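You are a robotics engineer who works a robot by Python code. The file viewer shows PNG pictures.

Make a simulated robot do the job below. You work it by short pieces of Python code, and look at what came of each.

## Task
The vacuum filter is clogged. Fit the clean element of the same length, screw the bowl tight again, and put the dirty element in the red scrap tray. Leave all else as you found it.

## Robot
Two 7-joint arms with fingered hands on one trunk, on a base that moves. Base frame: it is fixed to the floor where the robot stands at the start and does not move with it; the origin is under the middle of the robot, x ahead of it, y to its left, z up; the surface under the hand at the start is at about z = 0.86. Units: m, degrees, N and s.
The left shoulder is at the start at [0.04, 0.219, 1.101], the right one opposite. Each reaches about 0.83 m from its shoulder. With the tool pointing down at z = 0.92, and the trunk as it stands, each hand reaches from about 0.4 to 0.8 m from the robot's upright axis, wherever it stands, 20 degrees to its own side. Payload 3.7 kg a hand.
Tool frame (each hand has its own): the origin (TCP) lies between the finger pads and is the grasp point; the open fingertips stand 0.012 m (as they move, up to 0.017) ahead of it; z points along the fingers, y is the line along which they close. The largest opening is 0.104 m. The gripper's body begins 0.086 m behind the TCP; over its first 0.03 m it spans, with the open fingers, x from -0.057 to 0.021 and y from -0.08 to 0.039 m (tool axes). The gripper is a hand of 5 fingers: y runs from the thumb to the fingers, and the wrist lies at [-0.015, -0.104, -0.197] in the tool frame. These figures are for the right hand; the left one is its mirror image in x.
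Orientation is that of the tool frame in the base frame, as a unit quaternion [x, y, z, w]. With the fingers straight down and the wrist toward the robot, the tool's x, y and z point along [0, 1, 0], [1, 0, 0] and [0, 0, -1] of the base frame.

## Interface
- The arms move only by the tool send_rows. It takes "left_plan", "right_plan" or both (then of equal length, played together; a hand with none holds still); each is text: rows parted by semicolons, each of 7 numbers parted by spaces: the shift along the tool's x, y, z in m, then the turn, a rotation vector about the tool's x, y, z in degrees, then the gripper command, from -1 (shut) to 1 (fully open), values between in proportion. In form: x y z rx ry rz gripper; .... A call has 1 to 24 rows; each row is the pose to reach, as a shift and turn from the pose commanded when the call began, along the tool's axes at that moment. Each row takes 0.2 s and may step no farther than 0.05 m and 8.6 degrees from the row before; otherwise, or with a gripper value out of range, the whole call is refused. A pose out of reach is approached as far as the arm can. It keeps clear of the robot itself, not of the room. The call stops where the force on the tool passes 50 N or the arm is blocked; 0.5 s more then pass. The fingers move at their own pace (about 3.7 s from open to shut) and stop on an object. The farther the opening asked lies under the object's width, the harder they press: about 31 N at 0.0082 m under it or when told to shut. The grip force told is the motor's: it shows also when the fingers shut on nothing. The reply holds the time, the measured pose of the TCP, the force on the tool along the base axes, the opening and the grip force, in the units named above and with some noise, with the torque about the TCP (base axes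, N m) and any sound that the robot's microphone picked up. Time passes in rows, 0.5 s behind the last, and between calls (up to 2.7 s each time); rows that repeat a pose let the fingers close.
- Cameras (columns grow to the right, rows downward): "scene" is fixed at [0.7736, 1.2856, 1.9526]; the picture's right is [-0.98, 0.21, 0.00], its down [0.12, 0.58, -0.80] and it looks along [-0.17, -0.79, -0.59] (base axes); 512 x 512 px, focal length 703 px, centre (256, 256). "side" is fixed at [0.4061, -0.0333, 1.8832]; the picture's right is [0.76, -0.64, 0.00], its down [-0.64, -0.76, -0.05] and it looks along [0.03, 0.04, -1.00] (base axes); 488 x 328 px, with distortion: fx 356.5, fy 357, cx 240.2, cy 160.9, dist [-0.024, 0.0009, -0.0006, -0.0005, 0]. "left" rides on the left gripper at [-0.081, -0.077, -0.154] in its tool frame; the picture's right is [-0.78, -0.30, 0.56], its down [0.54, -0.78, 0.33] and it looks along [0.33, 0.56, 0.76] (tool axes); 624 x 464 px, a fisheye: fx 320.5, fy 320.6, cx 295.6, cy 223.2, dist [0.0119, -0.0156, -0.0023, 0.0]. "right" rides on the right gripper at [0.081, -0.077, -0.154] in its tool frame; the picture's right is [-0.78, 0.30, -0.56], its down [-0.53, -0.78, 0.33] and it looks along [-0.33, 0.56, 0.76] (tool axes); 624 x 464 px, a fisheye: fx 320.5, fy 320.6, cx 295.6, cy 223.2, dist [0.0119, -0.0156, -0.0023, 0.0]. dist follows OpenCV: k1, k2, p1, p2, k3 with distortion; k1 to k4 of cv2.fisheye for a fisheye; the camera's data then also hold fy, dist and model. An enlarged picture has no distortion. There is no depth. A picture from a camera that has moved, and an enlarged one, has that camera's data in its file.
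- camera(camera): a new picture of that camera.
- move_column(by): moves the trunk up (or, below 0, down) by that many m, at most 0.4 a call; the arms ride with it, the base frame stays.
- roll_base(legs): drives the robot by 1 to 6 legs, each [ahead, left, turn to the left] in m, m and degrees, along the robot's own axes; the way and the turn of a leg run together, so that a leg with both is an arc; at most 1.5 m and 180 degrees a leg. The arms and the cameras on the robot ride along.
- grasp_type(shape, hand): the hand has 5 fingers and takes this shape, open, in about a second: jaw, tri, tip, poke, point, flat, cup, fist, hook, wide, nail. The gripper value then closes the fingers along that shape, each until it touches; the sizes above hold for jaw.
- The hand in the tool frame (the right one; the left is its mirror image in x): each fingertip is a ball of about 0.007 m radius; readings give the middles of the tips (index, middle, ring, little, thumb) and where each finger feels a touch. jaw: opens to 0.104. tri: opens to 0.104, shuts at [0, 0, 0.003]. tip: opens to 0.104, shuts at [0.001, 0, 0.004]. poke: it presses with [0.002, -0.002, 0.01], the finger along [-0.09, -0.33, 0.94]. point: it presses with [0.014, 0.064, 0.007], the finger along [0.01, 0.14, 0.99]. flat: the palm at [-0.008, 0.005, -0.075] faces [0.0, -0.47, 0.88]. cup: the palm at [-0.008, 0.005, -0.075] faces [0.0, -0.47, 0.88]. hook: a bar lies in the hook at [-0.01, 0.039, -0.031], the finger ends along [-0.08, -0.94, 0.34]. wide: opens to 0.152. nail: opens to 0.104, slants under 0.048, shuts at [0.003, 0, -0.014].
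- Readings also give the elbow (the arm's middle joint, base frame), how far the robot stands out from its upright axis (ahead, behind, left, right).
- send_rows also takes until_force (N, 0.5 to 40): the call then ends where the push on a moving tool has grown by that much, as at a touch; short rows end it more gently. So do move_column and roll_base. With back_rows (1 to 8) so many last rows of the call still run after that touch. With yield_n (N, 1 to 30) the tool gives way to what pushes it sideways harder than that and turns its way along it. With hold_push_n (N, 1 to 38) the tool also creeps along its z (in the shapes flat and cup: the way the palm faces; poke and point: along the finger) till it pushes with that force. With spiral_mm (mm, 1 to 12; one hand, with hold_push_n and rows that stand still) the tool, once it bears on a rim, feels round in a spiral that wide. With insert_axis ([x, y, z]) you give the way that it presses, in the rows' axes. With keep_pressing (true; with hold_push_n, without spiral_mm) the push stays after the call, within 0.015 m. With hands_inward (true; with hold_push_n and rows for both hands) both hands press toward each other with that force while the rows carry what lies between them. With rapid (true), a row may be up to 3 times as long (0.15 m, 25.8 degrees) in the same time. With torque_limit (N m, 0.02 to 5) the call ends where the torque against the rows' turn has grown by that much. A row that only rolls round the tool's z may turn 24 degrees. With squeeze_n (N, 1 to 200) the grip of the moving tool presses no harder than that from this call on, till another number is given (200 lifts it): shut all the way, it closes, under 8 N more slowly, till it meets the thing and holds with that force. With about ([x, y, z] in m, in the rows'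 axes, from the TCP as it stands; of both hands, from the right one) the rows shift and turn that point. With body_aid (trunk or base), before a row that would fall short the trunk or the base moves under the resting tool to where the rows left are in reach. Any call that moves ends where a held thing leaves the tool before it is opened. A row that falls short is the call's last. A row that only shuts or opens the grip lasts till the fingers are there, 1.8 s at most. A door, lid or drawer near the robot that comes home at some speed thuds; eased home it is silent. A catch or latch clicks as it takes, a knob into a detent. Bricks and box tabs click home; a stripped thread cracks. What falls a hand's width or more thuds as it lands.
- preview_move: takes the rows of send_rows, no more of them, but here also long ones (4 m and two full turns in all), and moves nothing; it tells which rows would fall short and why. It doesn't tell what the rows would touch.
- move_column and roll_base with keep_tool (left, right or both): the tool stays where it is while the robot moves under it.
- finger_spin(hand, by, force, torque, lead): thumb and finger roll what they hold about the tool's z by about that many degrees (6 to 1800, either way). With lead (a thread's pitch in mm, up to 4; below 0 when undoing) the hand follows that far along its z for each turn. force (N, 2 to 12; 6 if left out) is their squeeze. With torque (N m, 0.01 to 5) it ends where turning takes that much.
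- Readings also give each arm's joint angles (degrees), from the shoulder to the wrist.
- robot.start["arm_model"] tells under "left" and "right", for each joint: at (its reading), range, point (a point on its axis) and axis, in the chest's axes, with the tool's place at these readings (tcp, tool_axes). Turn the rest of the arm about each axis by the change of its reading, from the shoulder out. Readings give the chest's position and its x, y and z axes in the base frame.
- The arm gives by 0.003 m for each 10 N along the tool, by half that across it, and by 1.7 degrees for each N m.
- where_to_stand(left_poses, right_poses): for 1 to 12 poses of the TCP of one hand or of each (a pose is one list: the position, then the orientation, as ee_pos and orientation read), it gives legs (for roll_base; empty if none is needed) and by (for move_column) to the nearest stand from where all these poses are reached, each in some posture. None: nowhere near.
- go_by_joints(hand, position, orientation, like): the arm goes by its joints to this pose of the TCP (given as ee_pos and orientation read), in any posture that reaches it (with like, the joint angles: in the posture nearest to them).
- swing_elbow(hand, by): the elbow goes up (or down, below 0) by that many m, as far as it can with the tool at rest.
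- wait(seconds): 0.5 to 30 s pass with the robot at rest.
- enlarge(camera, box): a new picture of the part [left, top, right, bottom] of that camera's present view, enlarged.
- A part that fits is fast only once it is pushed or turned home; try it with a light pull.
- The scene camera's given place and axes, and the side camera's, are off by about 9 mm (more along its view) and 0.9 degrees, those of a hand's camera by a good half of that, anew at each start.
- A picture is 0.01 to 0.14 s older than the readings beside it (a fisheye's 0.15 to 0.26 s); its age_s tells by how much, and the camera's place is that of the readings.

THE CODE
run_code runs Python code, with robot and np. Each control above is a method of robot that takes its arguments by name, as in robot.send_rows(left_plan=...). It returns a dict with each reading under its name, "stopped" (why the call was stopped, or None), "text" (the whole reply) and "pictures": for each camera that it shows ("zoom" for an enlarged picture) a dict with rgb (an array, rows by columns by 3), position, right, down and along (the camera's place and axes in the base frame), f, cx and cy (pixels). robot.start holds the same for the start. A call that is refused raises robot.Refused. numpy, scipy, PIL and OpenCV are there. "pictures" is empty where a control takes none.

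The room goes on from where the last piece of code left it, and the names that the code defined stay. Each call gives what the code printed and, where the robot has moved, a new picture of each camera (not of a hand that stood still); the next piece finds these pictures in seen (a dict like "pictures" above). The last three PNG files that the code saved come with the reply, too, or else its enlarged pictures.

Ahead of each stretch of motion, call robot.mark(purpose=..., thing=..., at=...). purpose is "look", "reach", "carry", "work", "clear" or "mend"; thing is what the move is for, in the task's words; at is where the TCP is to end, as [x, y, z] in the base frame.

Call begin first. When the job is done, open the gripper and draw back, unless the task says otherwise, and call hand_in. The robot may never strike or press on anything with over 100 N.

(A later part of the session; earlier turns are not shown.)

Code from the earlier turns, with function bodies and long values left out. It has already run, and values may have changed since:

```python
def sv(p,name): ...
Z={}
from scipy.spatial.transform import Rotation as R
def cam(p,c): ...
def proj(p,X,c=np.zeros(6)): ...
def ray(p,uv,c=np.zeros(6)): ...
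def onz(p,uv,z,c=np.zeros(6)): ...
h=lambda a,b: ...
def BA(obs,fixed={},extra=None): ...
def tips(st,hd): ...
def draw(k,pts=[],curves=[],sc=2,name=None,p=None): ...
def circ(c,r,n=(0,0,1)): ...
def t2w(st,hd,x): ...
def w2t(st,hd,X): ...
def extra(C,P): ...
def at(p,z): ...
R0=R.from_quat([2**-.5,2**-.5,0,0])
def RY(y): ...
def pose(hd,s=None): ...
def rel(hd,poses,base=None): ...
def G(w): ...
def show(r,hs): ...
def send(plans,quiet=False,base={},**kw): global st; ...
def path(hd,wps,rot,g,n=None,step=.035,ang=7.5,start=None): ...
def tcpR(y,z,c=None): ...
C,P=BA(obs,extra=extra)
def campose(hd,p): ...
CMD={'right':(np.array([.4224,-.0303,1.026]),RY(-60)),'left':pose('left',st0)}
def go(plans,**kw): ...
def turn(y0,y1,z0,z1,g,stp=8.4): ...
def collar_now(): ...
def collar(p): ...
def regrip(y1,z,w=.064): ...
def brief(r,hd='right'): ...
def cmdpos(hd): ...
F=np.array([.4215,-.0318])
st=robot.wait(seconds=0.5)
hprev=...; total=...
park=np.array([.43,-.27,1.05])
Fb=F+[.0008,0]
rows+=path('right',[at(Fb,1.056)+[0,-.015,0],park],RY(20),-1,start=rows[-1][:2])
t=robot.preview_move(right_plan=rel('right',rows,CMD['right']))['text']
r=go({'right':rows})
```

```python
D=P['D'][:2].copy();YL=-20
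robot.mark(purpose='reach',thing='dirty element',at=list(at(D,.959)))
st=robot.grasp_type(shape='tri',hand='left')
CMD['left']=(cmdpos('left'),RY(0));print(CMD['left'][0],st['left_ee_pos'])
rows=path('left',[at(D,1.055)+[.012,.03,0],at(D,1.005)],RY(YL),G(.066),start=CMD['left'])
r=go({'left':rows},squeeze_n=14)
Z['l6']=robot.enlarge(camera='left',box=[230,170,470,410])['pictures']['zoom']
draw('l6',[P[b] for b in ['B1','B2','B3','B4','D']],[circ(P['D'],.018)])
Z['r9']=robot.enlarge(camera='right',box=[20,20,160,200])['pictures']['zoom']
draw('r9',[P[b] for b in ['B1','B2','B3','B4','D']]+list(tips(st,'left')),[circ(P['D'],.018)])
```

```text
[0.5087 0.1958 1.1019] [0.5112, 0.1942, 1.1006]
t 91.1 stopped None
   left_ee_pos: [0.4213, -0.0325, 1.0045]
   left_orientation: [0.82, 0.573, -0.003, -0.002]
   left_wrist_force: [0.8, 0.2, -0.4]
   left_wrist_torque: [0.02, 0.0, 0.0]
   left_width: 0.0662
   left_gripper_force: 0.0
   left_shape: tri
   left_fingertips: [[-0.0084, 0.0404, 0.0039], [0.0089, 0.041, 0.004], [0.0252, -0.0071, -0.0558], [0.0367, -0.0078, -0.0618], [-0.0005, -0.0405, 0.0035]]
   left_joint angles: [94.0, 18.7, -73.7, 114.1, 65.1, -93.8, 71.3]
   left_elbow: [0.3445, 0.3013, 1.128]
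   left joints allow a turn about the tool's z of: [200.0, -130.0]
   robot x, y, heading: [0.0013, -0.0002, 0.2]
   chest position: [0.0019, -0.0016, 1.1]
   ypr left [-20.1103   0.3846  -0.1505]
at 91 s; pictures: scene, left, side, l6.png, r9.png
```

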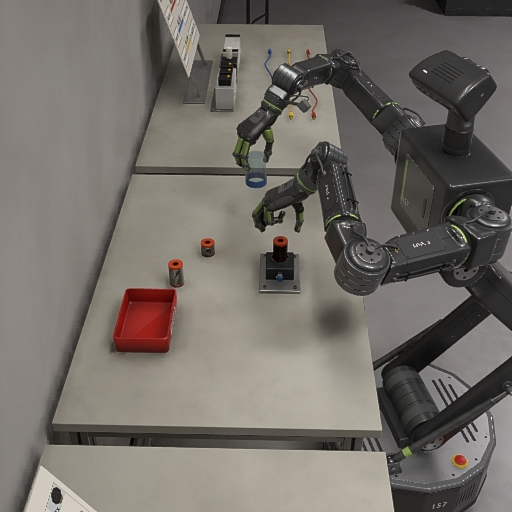

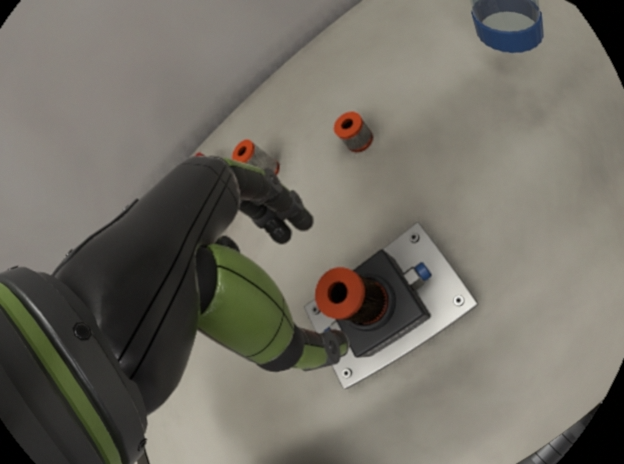

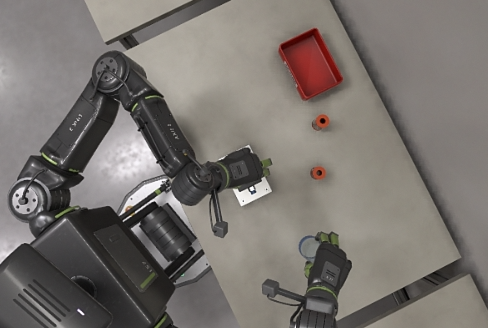

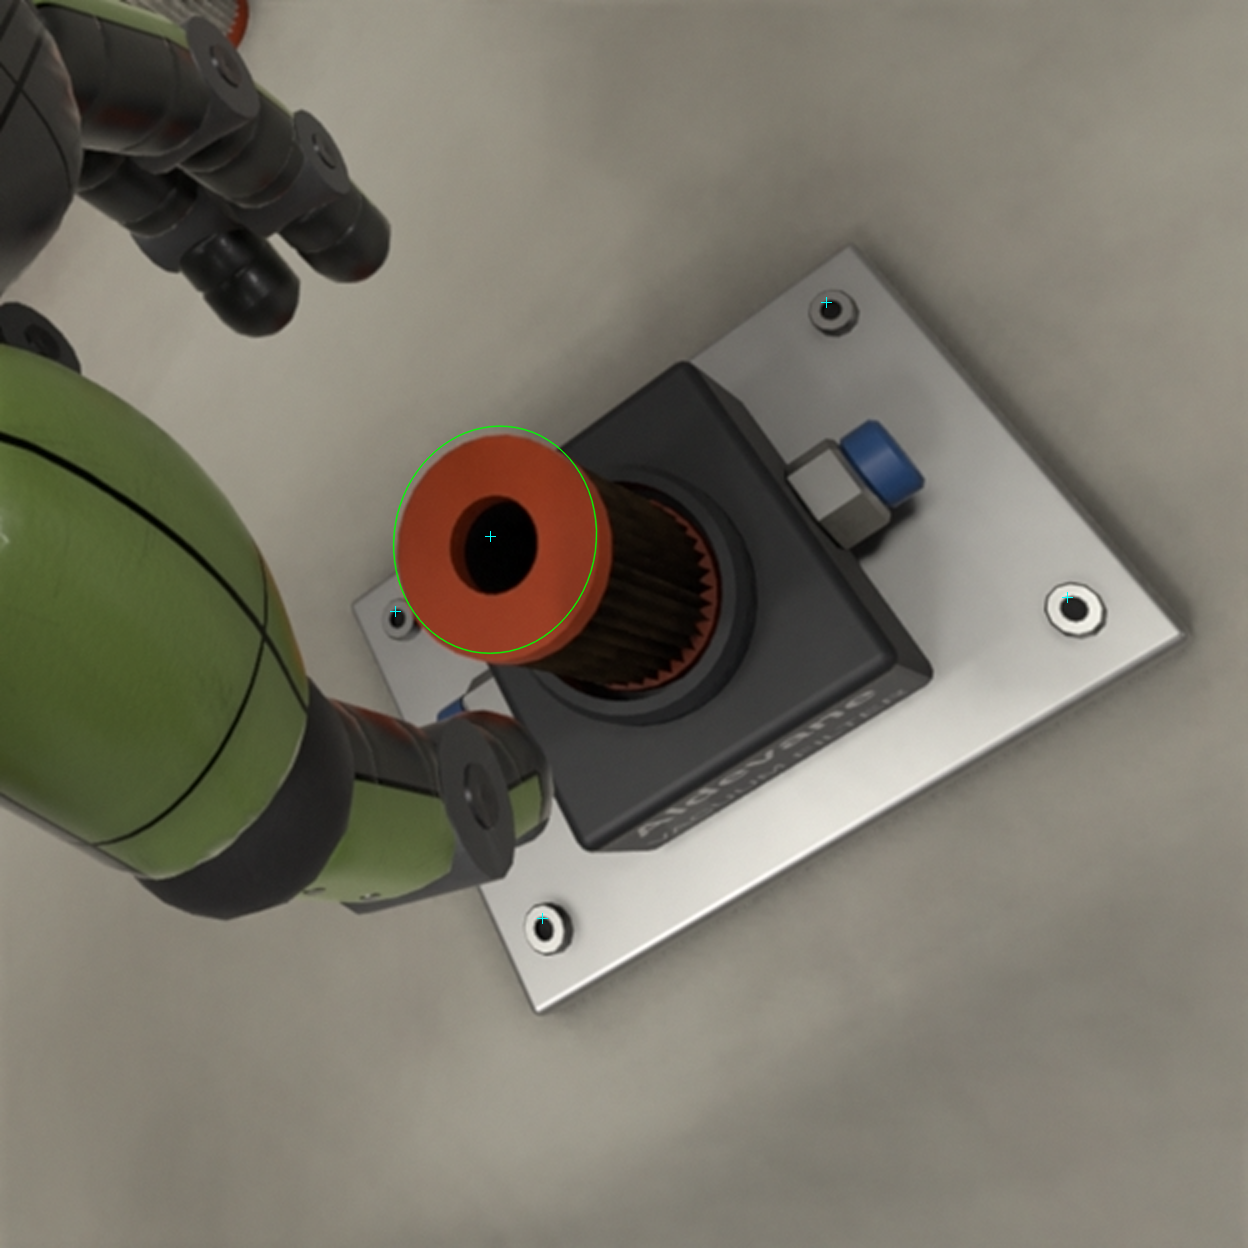

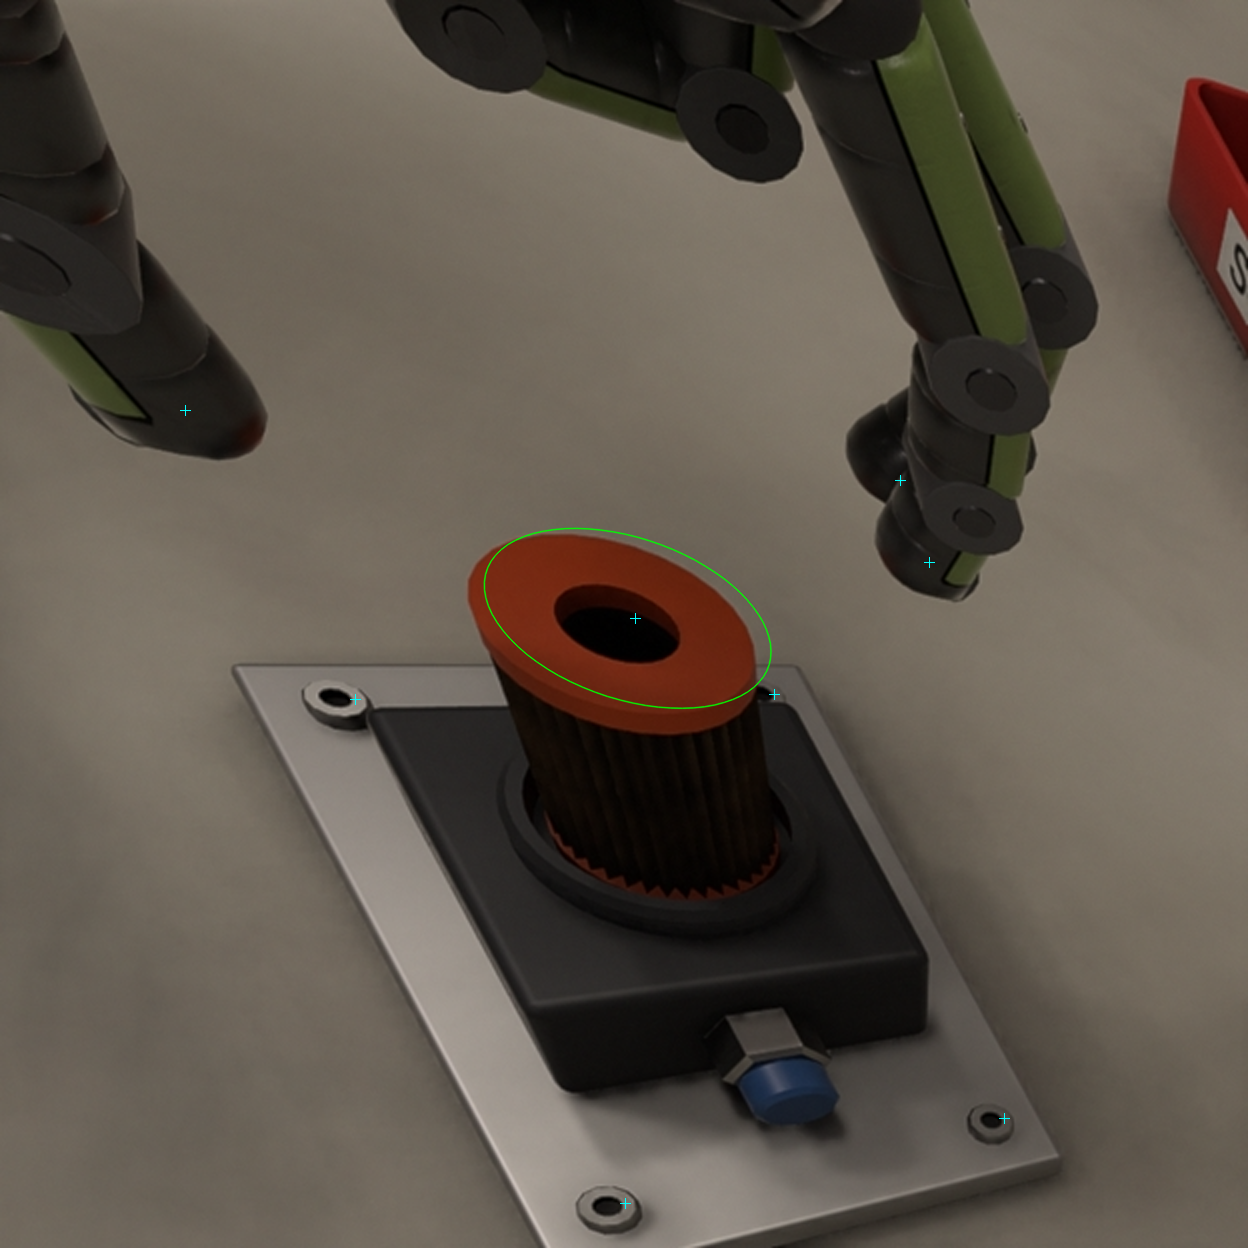

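```python
DL=D+[-.0006,0]
rows=[(at(DL,z),RY(YL),g) for z,g in [(.996,G(.062)),(.982,G(.057)),(.969,G(.053)),(.961,G(.05)),(.959,G(.047)),(.959,-1),(.959,-1),(.959,-1)]]
r=go({'left':rows},squeeze_n=14);st_dg=r
Z['l7']=robot.enlarge(camera='left',box=[230,170,470,410])['pictures']['zoom']
draw('l7',[P[b] for b in ['B1','B2','B3','B4','D']],[circ(P['D'],.018)])
Z['r10']=robot.enlarge(camera='right',box=[20,20,160,200])['pictures']['zoom']
draw('r10')
```

```text
t 94.3 stopped None
   left_ee_pos: [0.421, -0.0313, 0.9597]
   left_orientation: [0.82, 0.573, -0.003, -0.002]
   left_wrist_force: [0.0, -0.2, 0.0]
   left_mean force: [0.0, 0.28, -0.09]
   left_wrist_torque: [-0.01, -0.01, 0.0]
   left_width: 0.0287
   left_gripper_force: 14.0
   left_shape: tri
   left_fingertips: [[-0.0088, 0.0197, 0.0046], [0.0082, 0.0213, 0.0044], [0.0247, -0.0071, -0.0627], [0.0355, -0.0069, -0.0699], [-0.0014, -0.0217, 0.0032]]
   left_touch: [[-0.006, 0.0155, 0.0044], [0.008, 0.0169, 0.0042], -, -, [0.0005, -0.0174, 0.0033]]
   left_joint angles: [90.0, 19.7, -78.6, 116.7, 59.5, -90.5, 73.8]
   left_elbow: [0.3462, 0.3104, 1.1045]
   left joints allow a turn about the tool's z of: [210.0, -130.0]
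   robot x, y, heading: [0.0013, -0.0002, 0.2]
   chest position: [0.0019, -0.0015, 1.0996]
   ypr left [-20.1103   0.3846  -0.1505]
at 94 s; pictures: scene, left, side, l7.png, r10.png
```

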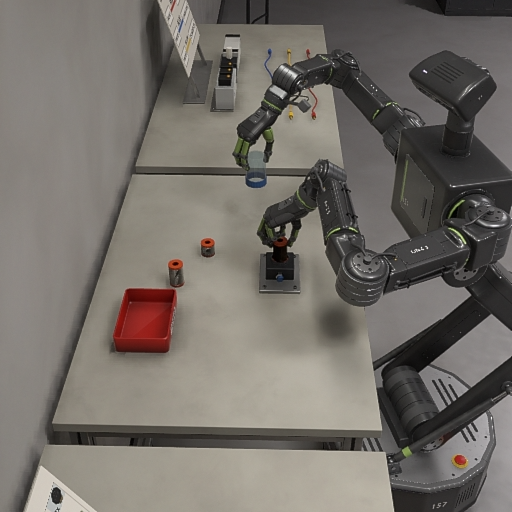

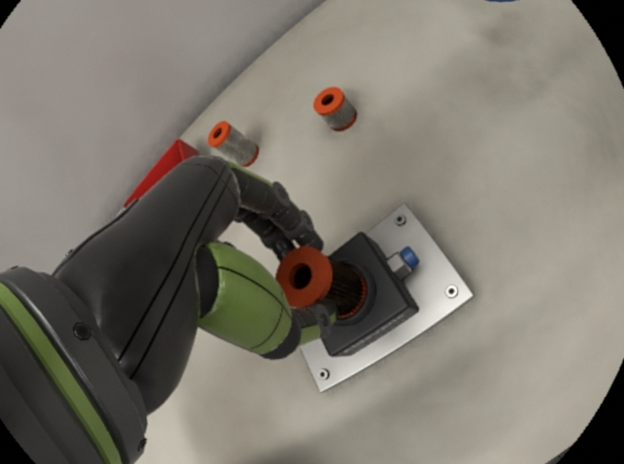

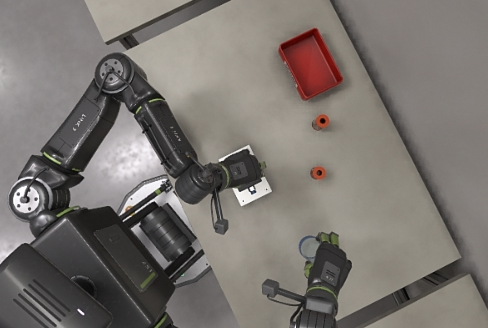

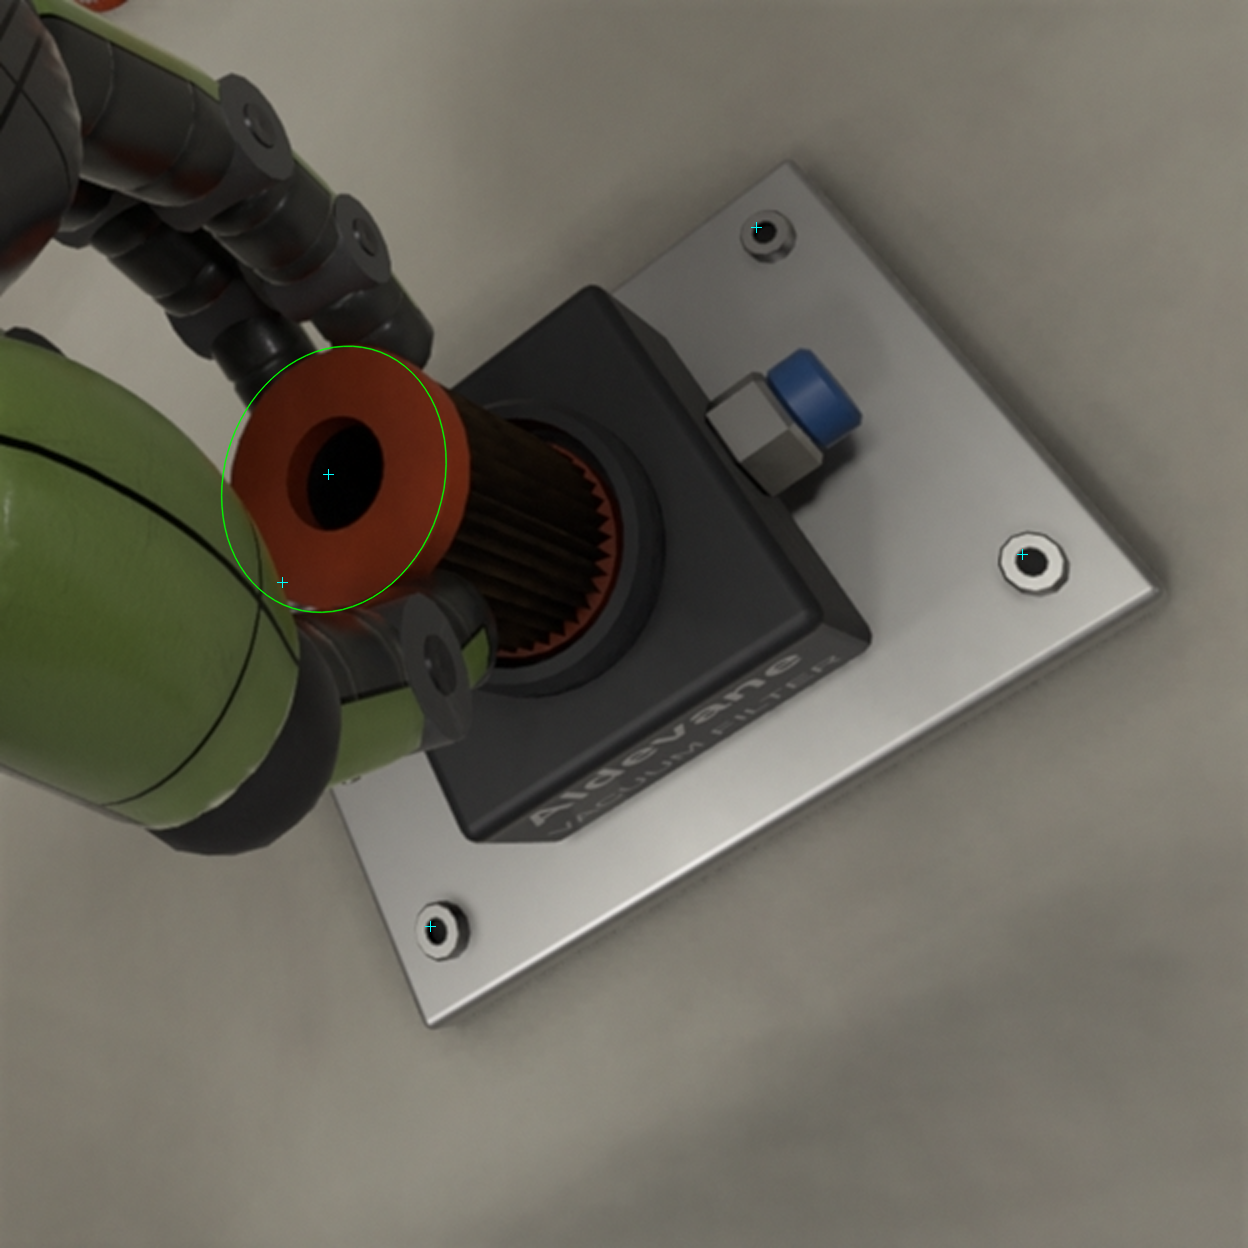

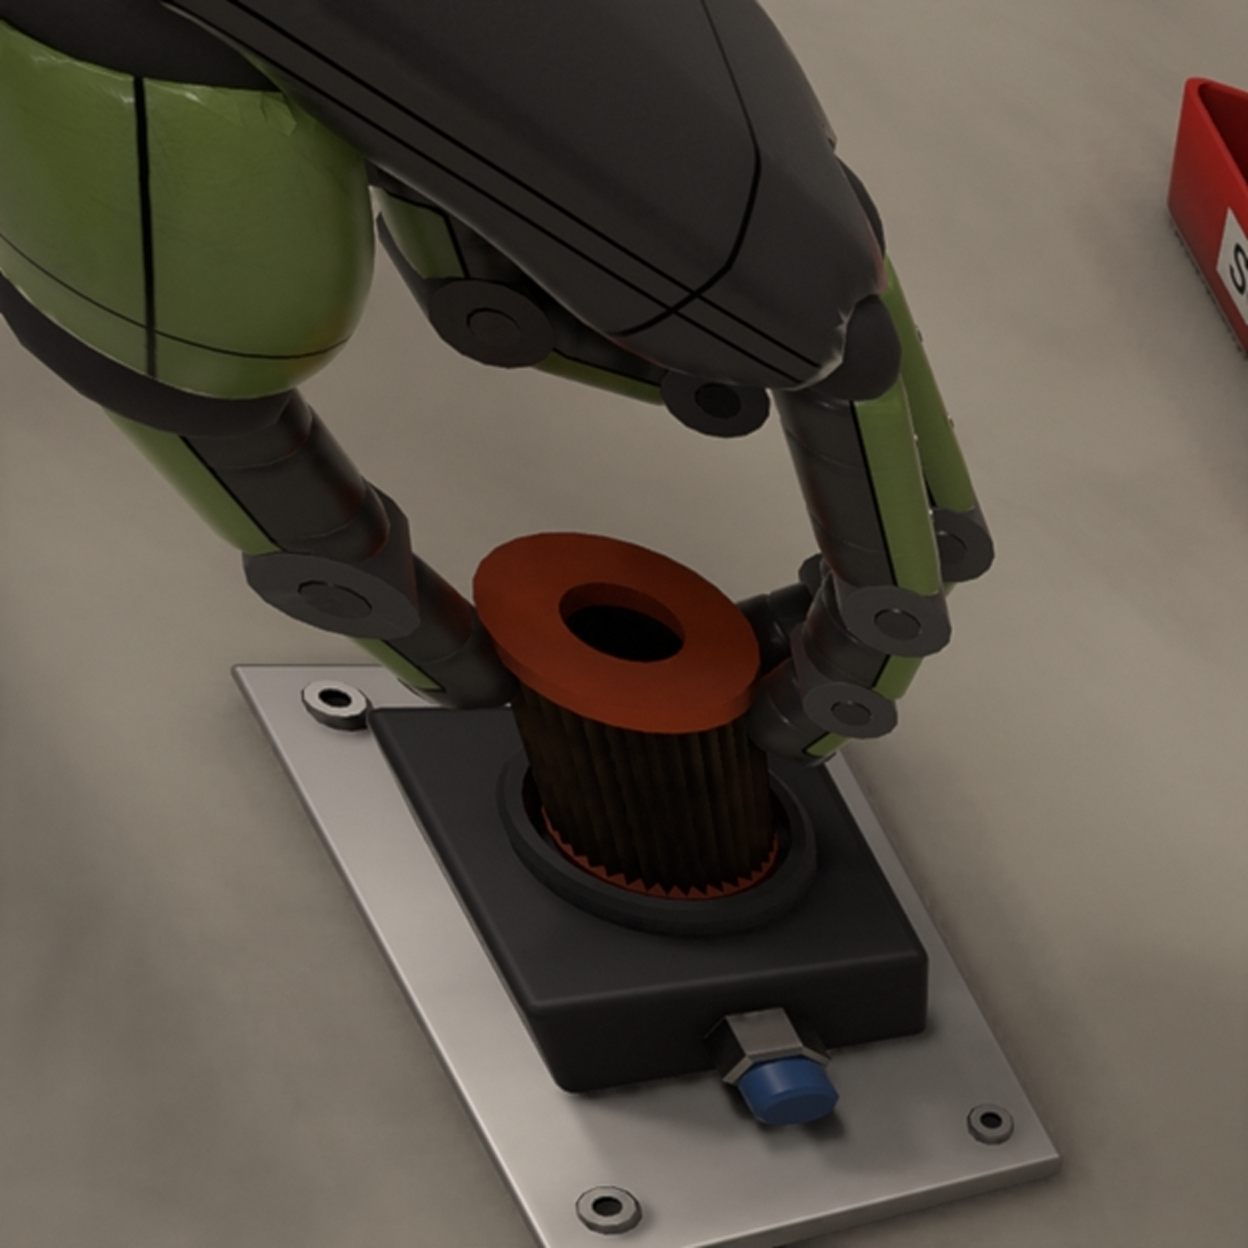

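```python
robot.mark(purpose='carry',thing='dirty element to the red scrap tray',at=[.757,.115,.917])
rows=[(at(DL,z),RY(YL),-1) for z in [.962,.968,.977,.988,1.0,1.012,1.022]]
r=go({'left':rows})
Z['l8']=robot.enlarge(camera='left',box=[230,170,470,410])['pictures']['zoom']
draw('l8',[P[b] for b in ['B1','B2','B3','B4']],[])
Z['r11']=robot.enlarge(camera='right',box=[20,20,160,200])['pictures']['zoom']
draw('r11')
Z['s8']=robot.enlarge(camera='scene',box=[236,200,321,285])['pictures']['zoom'];draw('s8',[],[circ(at(D,P['D'][2]+.063),.018),circ(at(D,P['D'][2]+.063-.0595),.018)])
```

```text
t 96.1 stopped None
   left_ee_pos: [0.4216, -0.0324, 1.0211]
   left_orientation: [0.82, 0.573, -0.003, -0.002]
   left_wrist_force: [0.4, -0.2, 0.2]
   left_wrist_torque: [0.01, -0.02, -0.01]
   left_width: 0.0286
   left_gripper_force: 13.9
   left_shape: tri
   left_fingertips: [[-0.0088, 0.0197, 0.0046], [0.0082, 0.0213, 0.0044], [0.0246, -0.0041, -0.0658], [0.0369, -0.0062, -0.0707], [-0.0014, -0.0217, 0.0032]]
   left_touch: [[-0.0059, 0.0162, 0.0046], [0.0084, 0.0174, 0.0037], -, -, [-0.0003, -0.0167, 0.0033]]
   left_joint angles: [95.8, 18.3, -72.4, 113.1, 67.2, -94.7, 70.8]
   left_elbow: [0.3445, 0.3013, 1.1369]
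   left joints allow a turn about the tool's z of: [190.0, -130.0]
   robot x, y, heading: [0.0013, -0.0002, 0.2]
   chest position: [0.0018, -0.0016, 1.0996]
   ypr left [-20.1103   0.3846  -0.1505]
at 96 s; pictures: scene, left, side, l8.png, r11.png, s8.png
```

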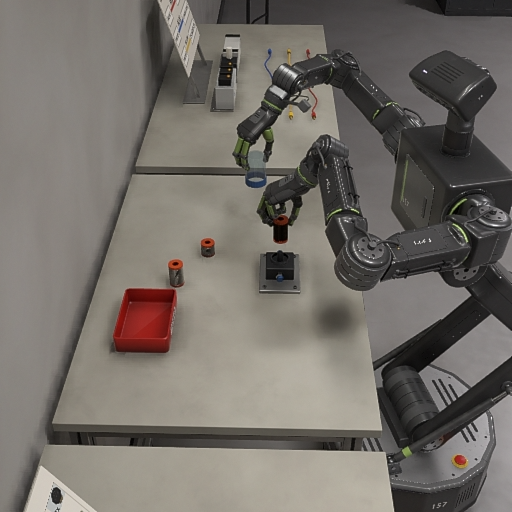

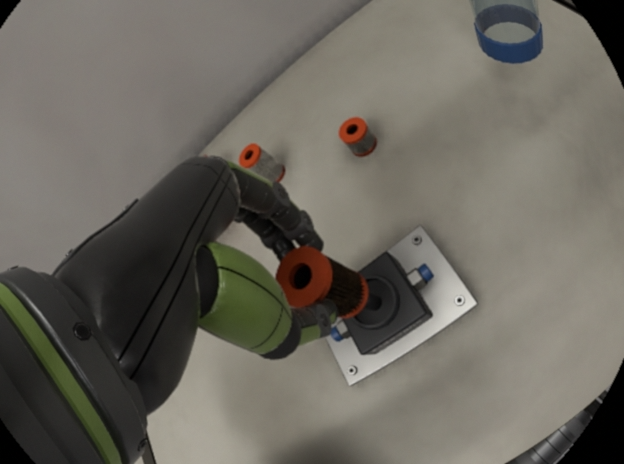

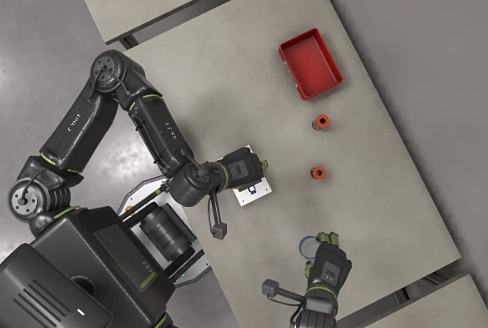

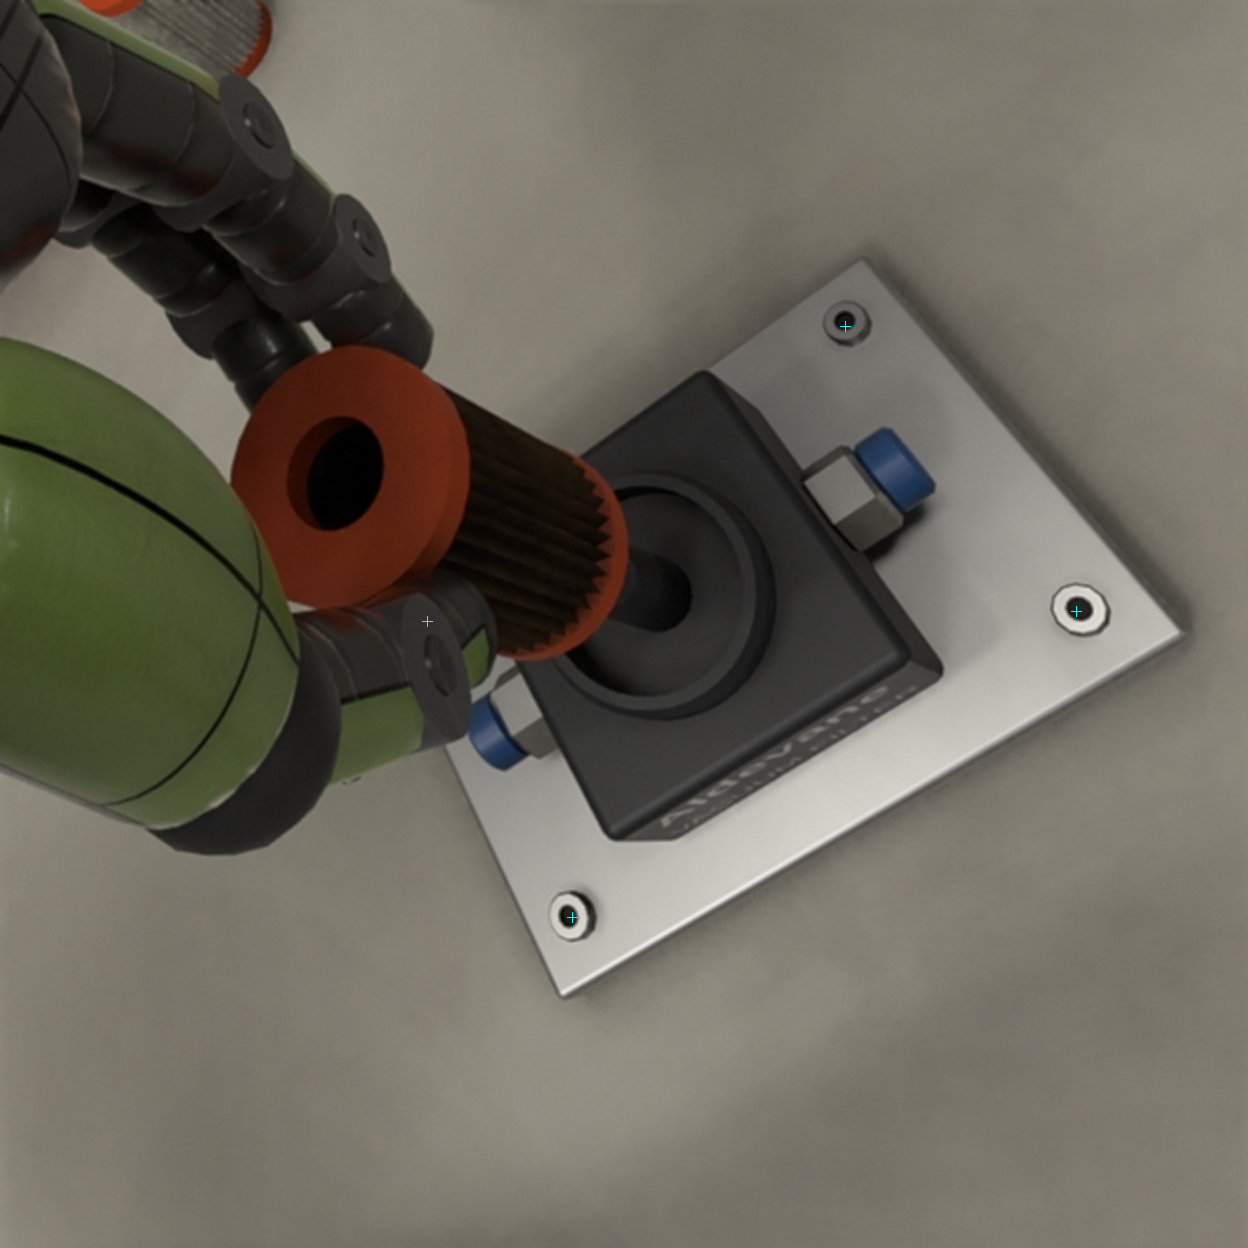

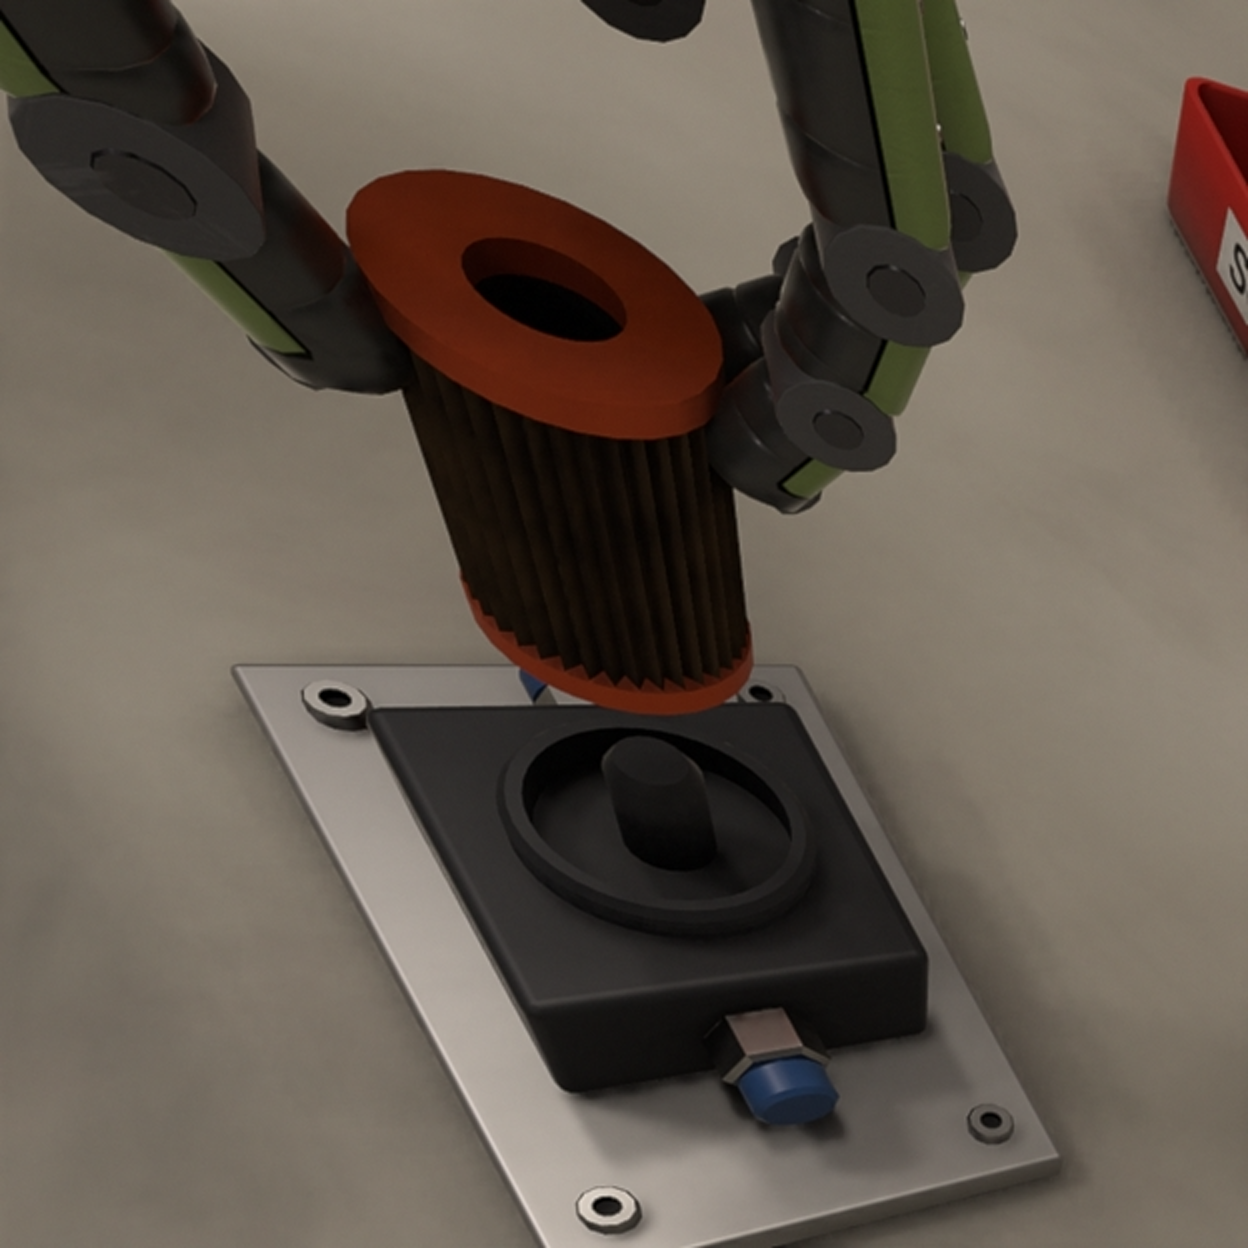

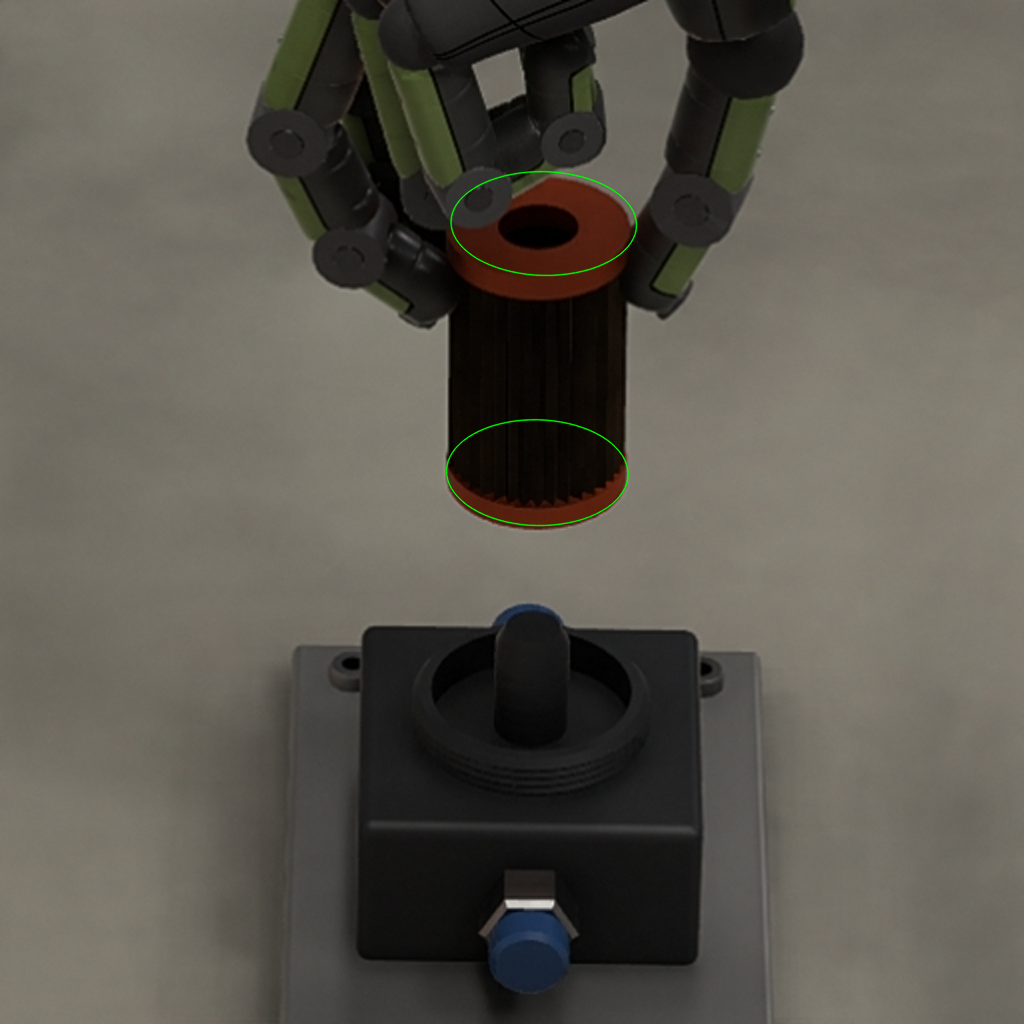

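```python
def RT(y,t): return R.from_euler('ZY',[y,-t],degrees=True)*R0
TP=np.array([.757,.112])
for tl in [3,4,5,6,7]:
    rows=path('left',[[.60,.055,1.005],at(TP,.982)+[-.012,-.004,0],at(TP,.96)],RT(-5,8),-1,start=CMD['left'],step=.033)
    rows+=[(at(TP,z),RT(-5,t),-1) for z,t in [(.945,(8+tl)/2),(.933,tl),(.928,tl)]]
    rows2=[(at(TP,z),RT(-5,tl),-1) for z in np.arange(.925,.909,-.002)]
    t=robot.preview_move(left_plan=rel('left',rows+rows2[-1:],CMD['left']))['text'];print(tl,len(rows),t[:200])
    if t.startswith('every'): break
assert t.startswith('every')
print(np.array([p for p,_,_ in rows]))
r=go({'left':rows},quiet=True);brief(r,'left')
assert r['stopped'] is None
r=go({'left':rows2},until_force=2.0)
Z['l9']=robot.enlarge(camera='left',box=[230,170,470,410])['pictures']['zoom'];draw('l9')
Z['s9']=robot.enlarge(camera='scene',box=[100,265,200,365])['pictures']['zoom'];draw('s9')
```

```text
3 18 every row is in reach
left fingertips at the last pose, as now bent (base frame): [[0.777, 0.101, 0.906], [0.779, 0.118, 0.906], [0.752, 0.137, 0.974], [0.751, 0.149, 0.979], [0.735, 0.112, 0.905]]
[[ 0.4344 -0.0246  1.0212]
 [ 0.4516 -0.0153  1.02  ]
 [ 0.4722 -0.0045  1.0184]
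 [ 0.4957  0.0074  1.0163]
 [ 0.5214  0.0199  1.0138]
 [ 0.5488  0.0327  1.0109]
 [ 0.5772  0.0453  1.0077]
 [ 0.6063  0.0576  1.0043]
 [ 0.6375  0.0698  1.0013]
 [ 0.6692  0.0815  0.9984]
 [ 0.698   0.0918  0.9948]
 [ 0.7218  0.1     0.9902]
 [ 0.7392  0.106   0.9847]
 [ 0.7504  0.1098  0.9754]
 [ 0.757   0.112   0.96  ]
 [ 0.757   0.112   0.945 ]
 [ 0.757   0.112   0.933 ]
 [ 0.757   0.112   0.928 ]]
100.3 None [0.7593, 0.1114, 0.9282] yaw -4.9 F [0.1, 0.3, 0.3] T [-0.03, -0.03, 0.01] 0.0286 14.7 []
t 102.3 stopped stopped in row 7 (left hand): the force on the tool changed by as much as was asked; the commanded pose now lies on the row's line, as far along as the tool got
   left_ee_pos: [0.7584, 0.1107, 0.9186]
   left_orientation: [0.736, 0.676, 0.016, 0.021]
   left_wrist_force: [0.7, 0.1, 1.1]
   left_wrist_torque: [0.0, -0.01, 0.03]
   left_width: 0.0286
   left_gripper_force: 13.9
   left_shape: tri
   left_fingertips: [[-0.0088, 0.0197, 0.0046], [0.0082, 0.0213, 0.0044], [0.0246, -0.0041, -0.0658], [0.0369, -0.0062, -0.0707], [-0.0014, -0.0217, 0.0032]]
   left_touch: [[-0.0062, 0.0153, 0.005], [0.0078, 0.0174, 0.004], -, -, [-0.0004, -0.0166, 0.0032]]
   left_joint angles: [87.9, 1.1, -71.0, 19.4, 62.0, -54.8, 15.1]
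   left_elbow: [0.357, 0.206, 1.0969]
   left joints allow a turn about the tool's z of: [0.0, -10.0]
   robot x, y, heading: [0.0013, -0.0002, 0.2]
   chest position: [0.0033, -0.0014, 1.1004]
   stopped in row 7 (left hand): the force on the tool changed by as much as was asked; the commanded pose now lies on the row's line, as far along as the tool got
   ypr left [-4.8591 -3.0138 -0.2779]
at 102 s; pictures: scene, left, side, l9.png, s9.png
```

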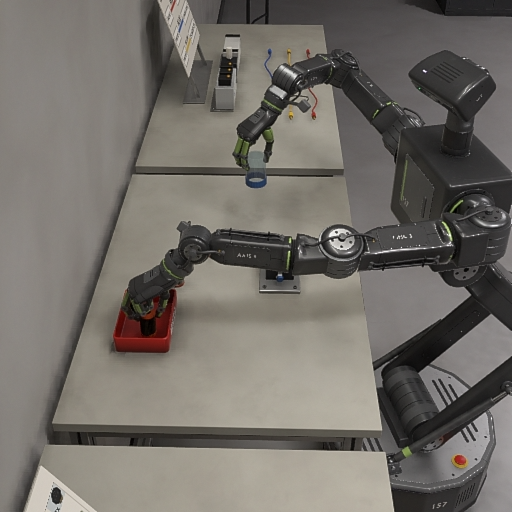

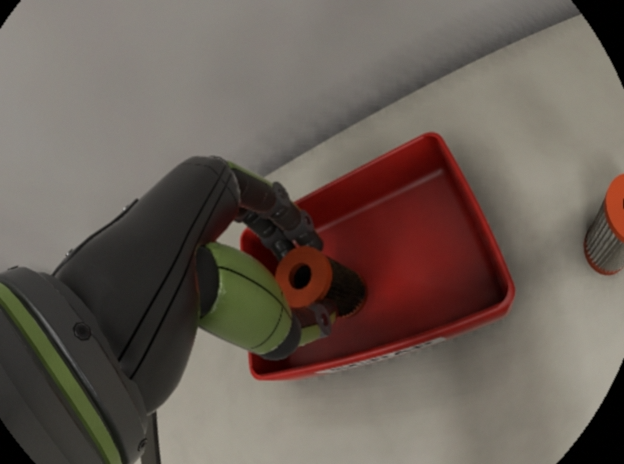

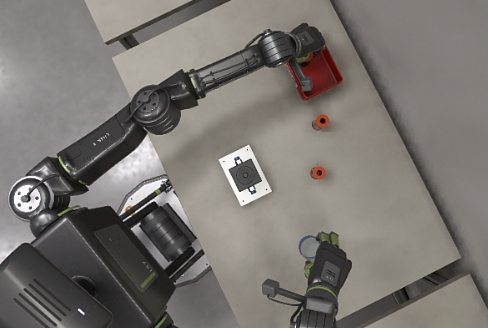

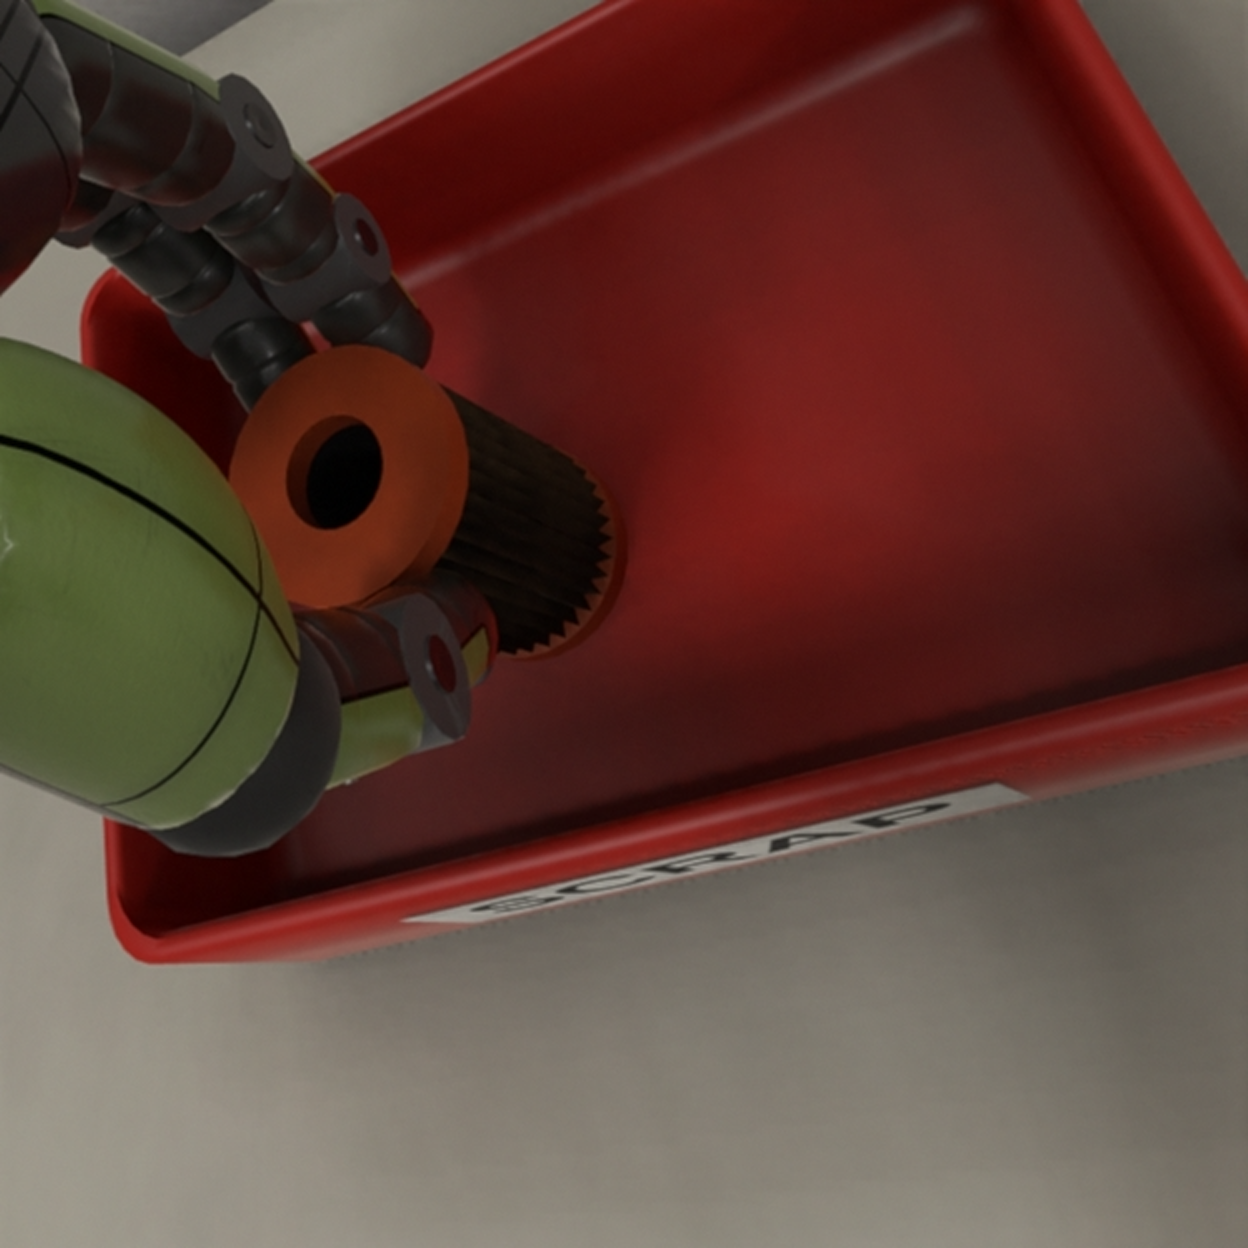

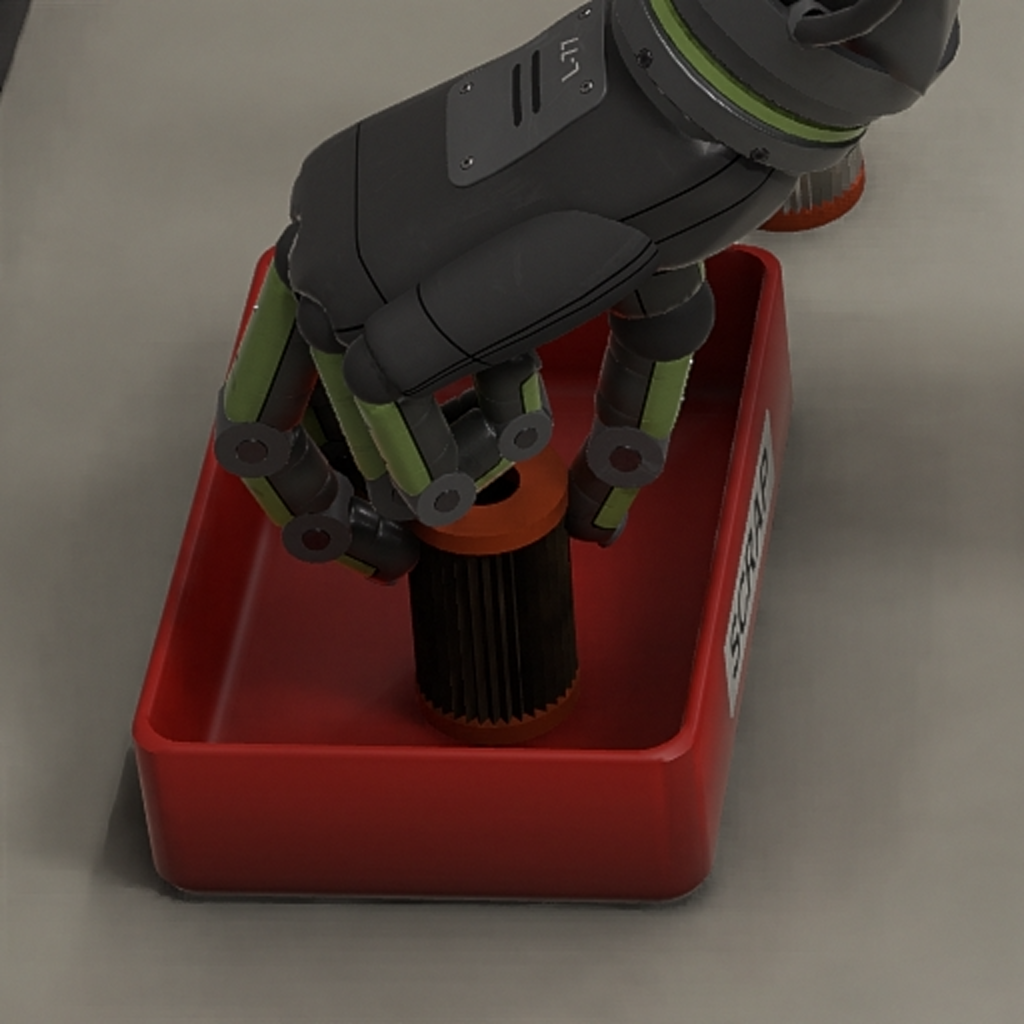

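```python
CMD['left']=(CMD['left'][0],RT(-5,3));CMD['left']=(cmdpos('left'),RT(-5,3));p=CMD['left'][0];print(p)
L=P['L'][:2]+[-.0004,0]
rows=[(p,RT(-5,3),G(.053))]+[(p+[-dx,0,dz],RT(-5,t),G(w)) for dx,dz,t,w in [(0,.008,3.5,.056),(0,.02,4.5,.06),(0,.034,5.5,.064)]]
rows2=path('left',[[.745,.09,.968],at(L,.968)+[.012,.025,0],at(L,.955)],RY(YL),G(.064),start=rows[-1][:2],step=.03)
t=robot.preview_move(left_plan=rel('left',rows+rows2,CMD['left']))['text'];print(len(rows2),t)
assert t.startswith('every')
robot.mark(purpose='clear',thing='dirty element',at=list(rows[-1][0]))
r=go({'left':rows},quiet=True);brief(r,'left');assert r['stopped'] is None
robot.mark(purpose='reach',thing='clean element of the same length',at=list(at(L,.914)))
r=go({'left':rows2})
Z['l10']=robot.enlarge(camera='left',box=[230,170,470,410])['pictures']['zoom'];draw('l10',[P['L']],[circ(P['L'],.018),circ(at(P['L'],.8665),.018)])
Z['r12']=robot.enlarge(camera='right',box=[180,15,300,125])['pictures']['zoom'];draw('r12',[P['L']]+list(tips(st,'left')))
```

```text
[0.7571 0.1116 0.9175]
9 every row is in reach
left fingertips at the last pose, as now bent (base frame): [[0.689, -0.07, 0.951], [0.697, -0.053, 0.951], [0.679, -0.029, 1.021], [0.681, -0.017, 1.026], [0.653, -0.048, 0.952]]
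105.1 None [0.7567, 0.1112, 0.9504] yaw -4.9 F [-0.1, -0.7, -0.4] T [0.02, 0.01, -0.02] 0.0618 0.1 []
t 107.4 stopped None
   left_ee_pos: [0.6715, -0.0553, 0.9556]
   left_orientation: [0.818, 0.576, -0.002, 0.001]
   left_wrist_force: [0.2, -0.3, -0.7]
   left_wrist_torque: [0.03, 0.02, 0.02]
   left_width: 0.0618
   left_gripper_force: 0.0
   left_shape: tri
   left_fingertips: [[-0.0099, 0.0393, 0.0041], [0.0092, 0.0393, 0.0039], [0.0247, -0.0068, -0.0551], [0.0367, -0.0084, -0.0626], [0.0007, -0.0391, 0.0035]]
   left_joint angles: [91.8, -2.4, -79.6, 42.3, 67.6, -64.5, 27.2]
   left_elbow: [0.3551, 0.1864, 1.1136]
   left joints allow a turn about the tool's z of: [30.0, -40.0]
   robot x, y, heading: [0.0013, -0.0002, 0.2]
   chest position: [0.0025, -0.0028, 1.0989]
   ypr left [-19.697    0.0382  -0.2532]
at 108 s; pictures: scene, left, side, l10.png, r12.png
```

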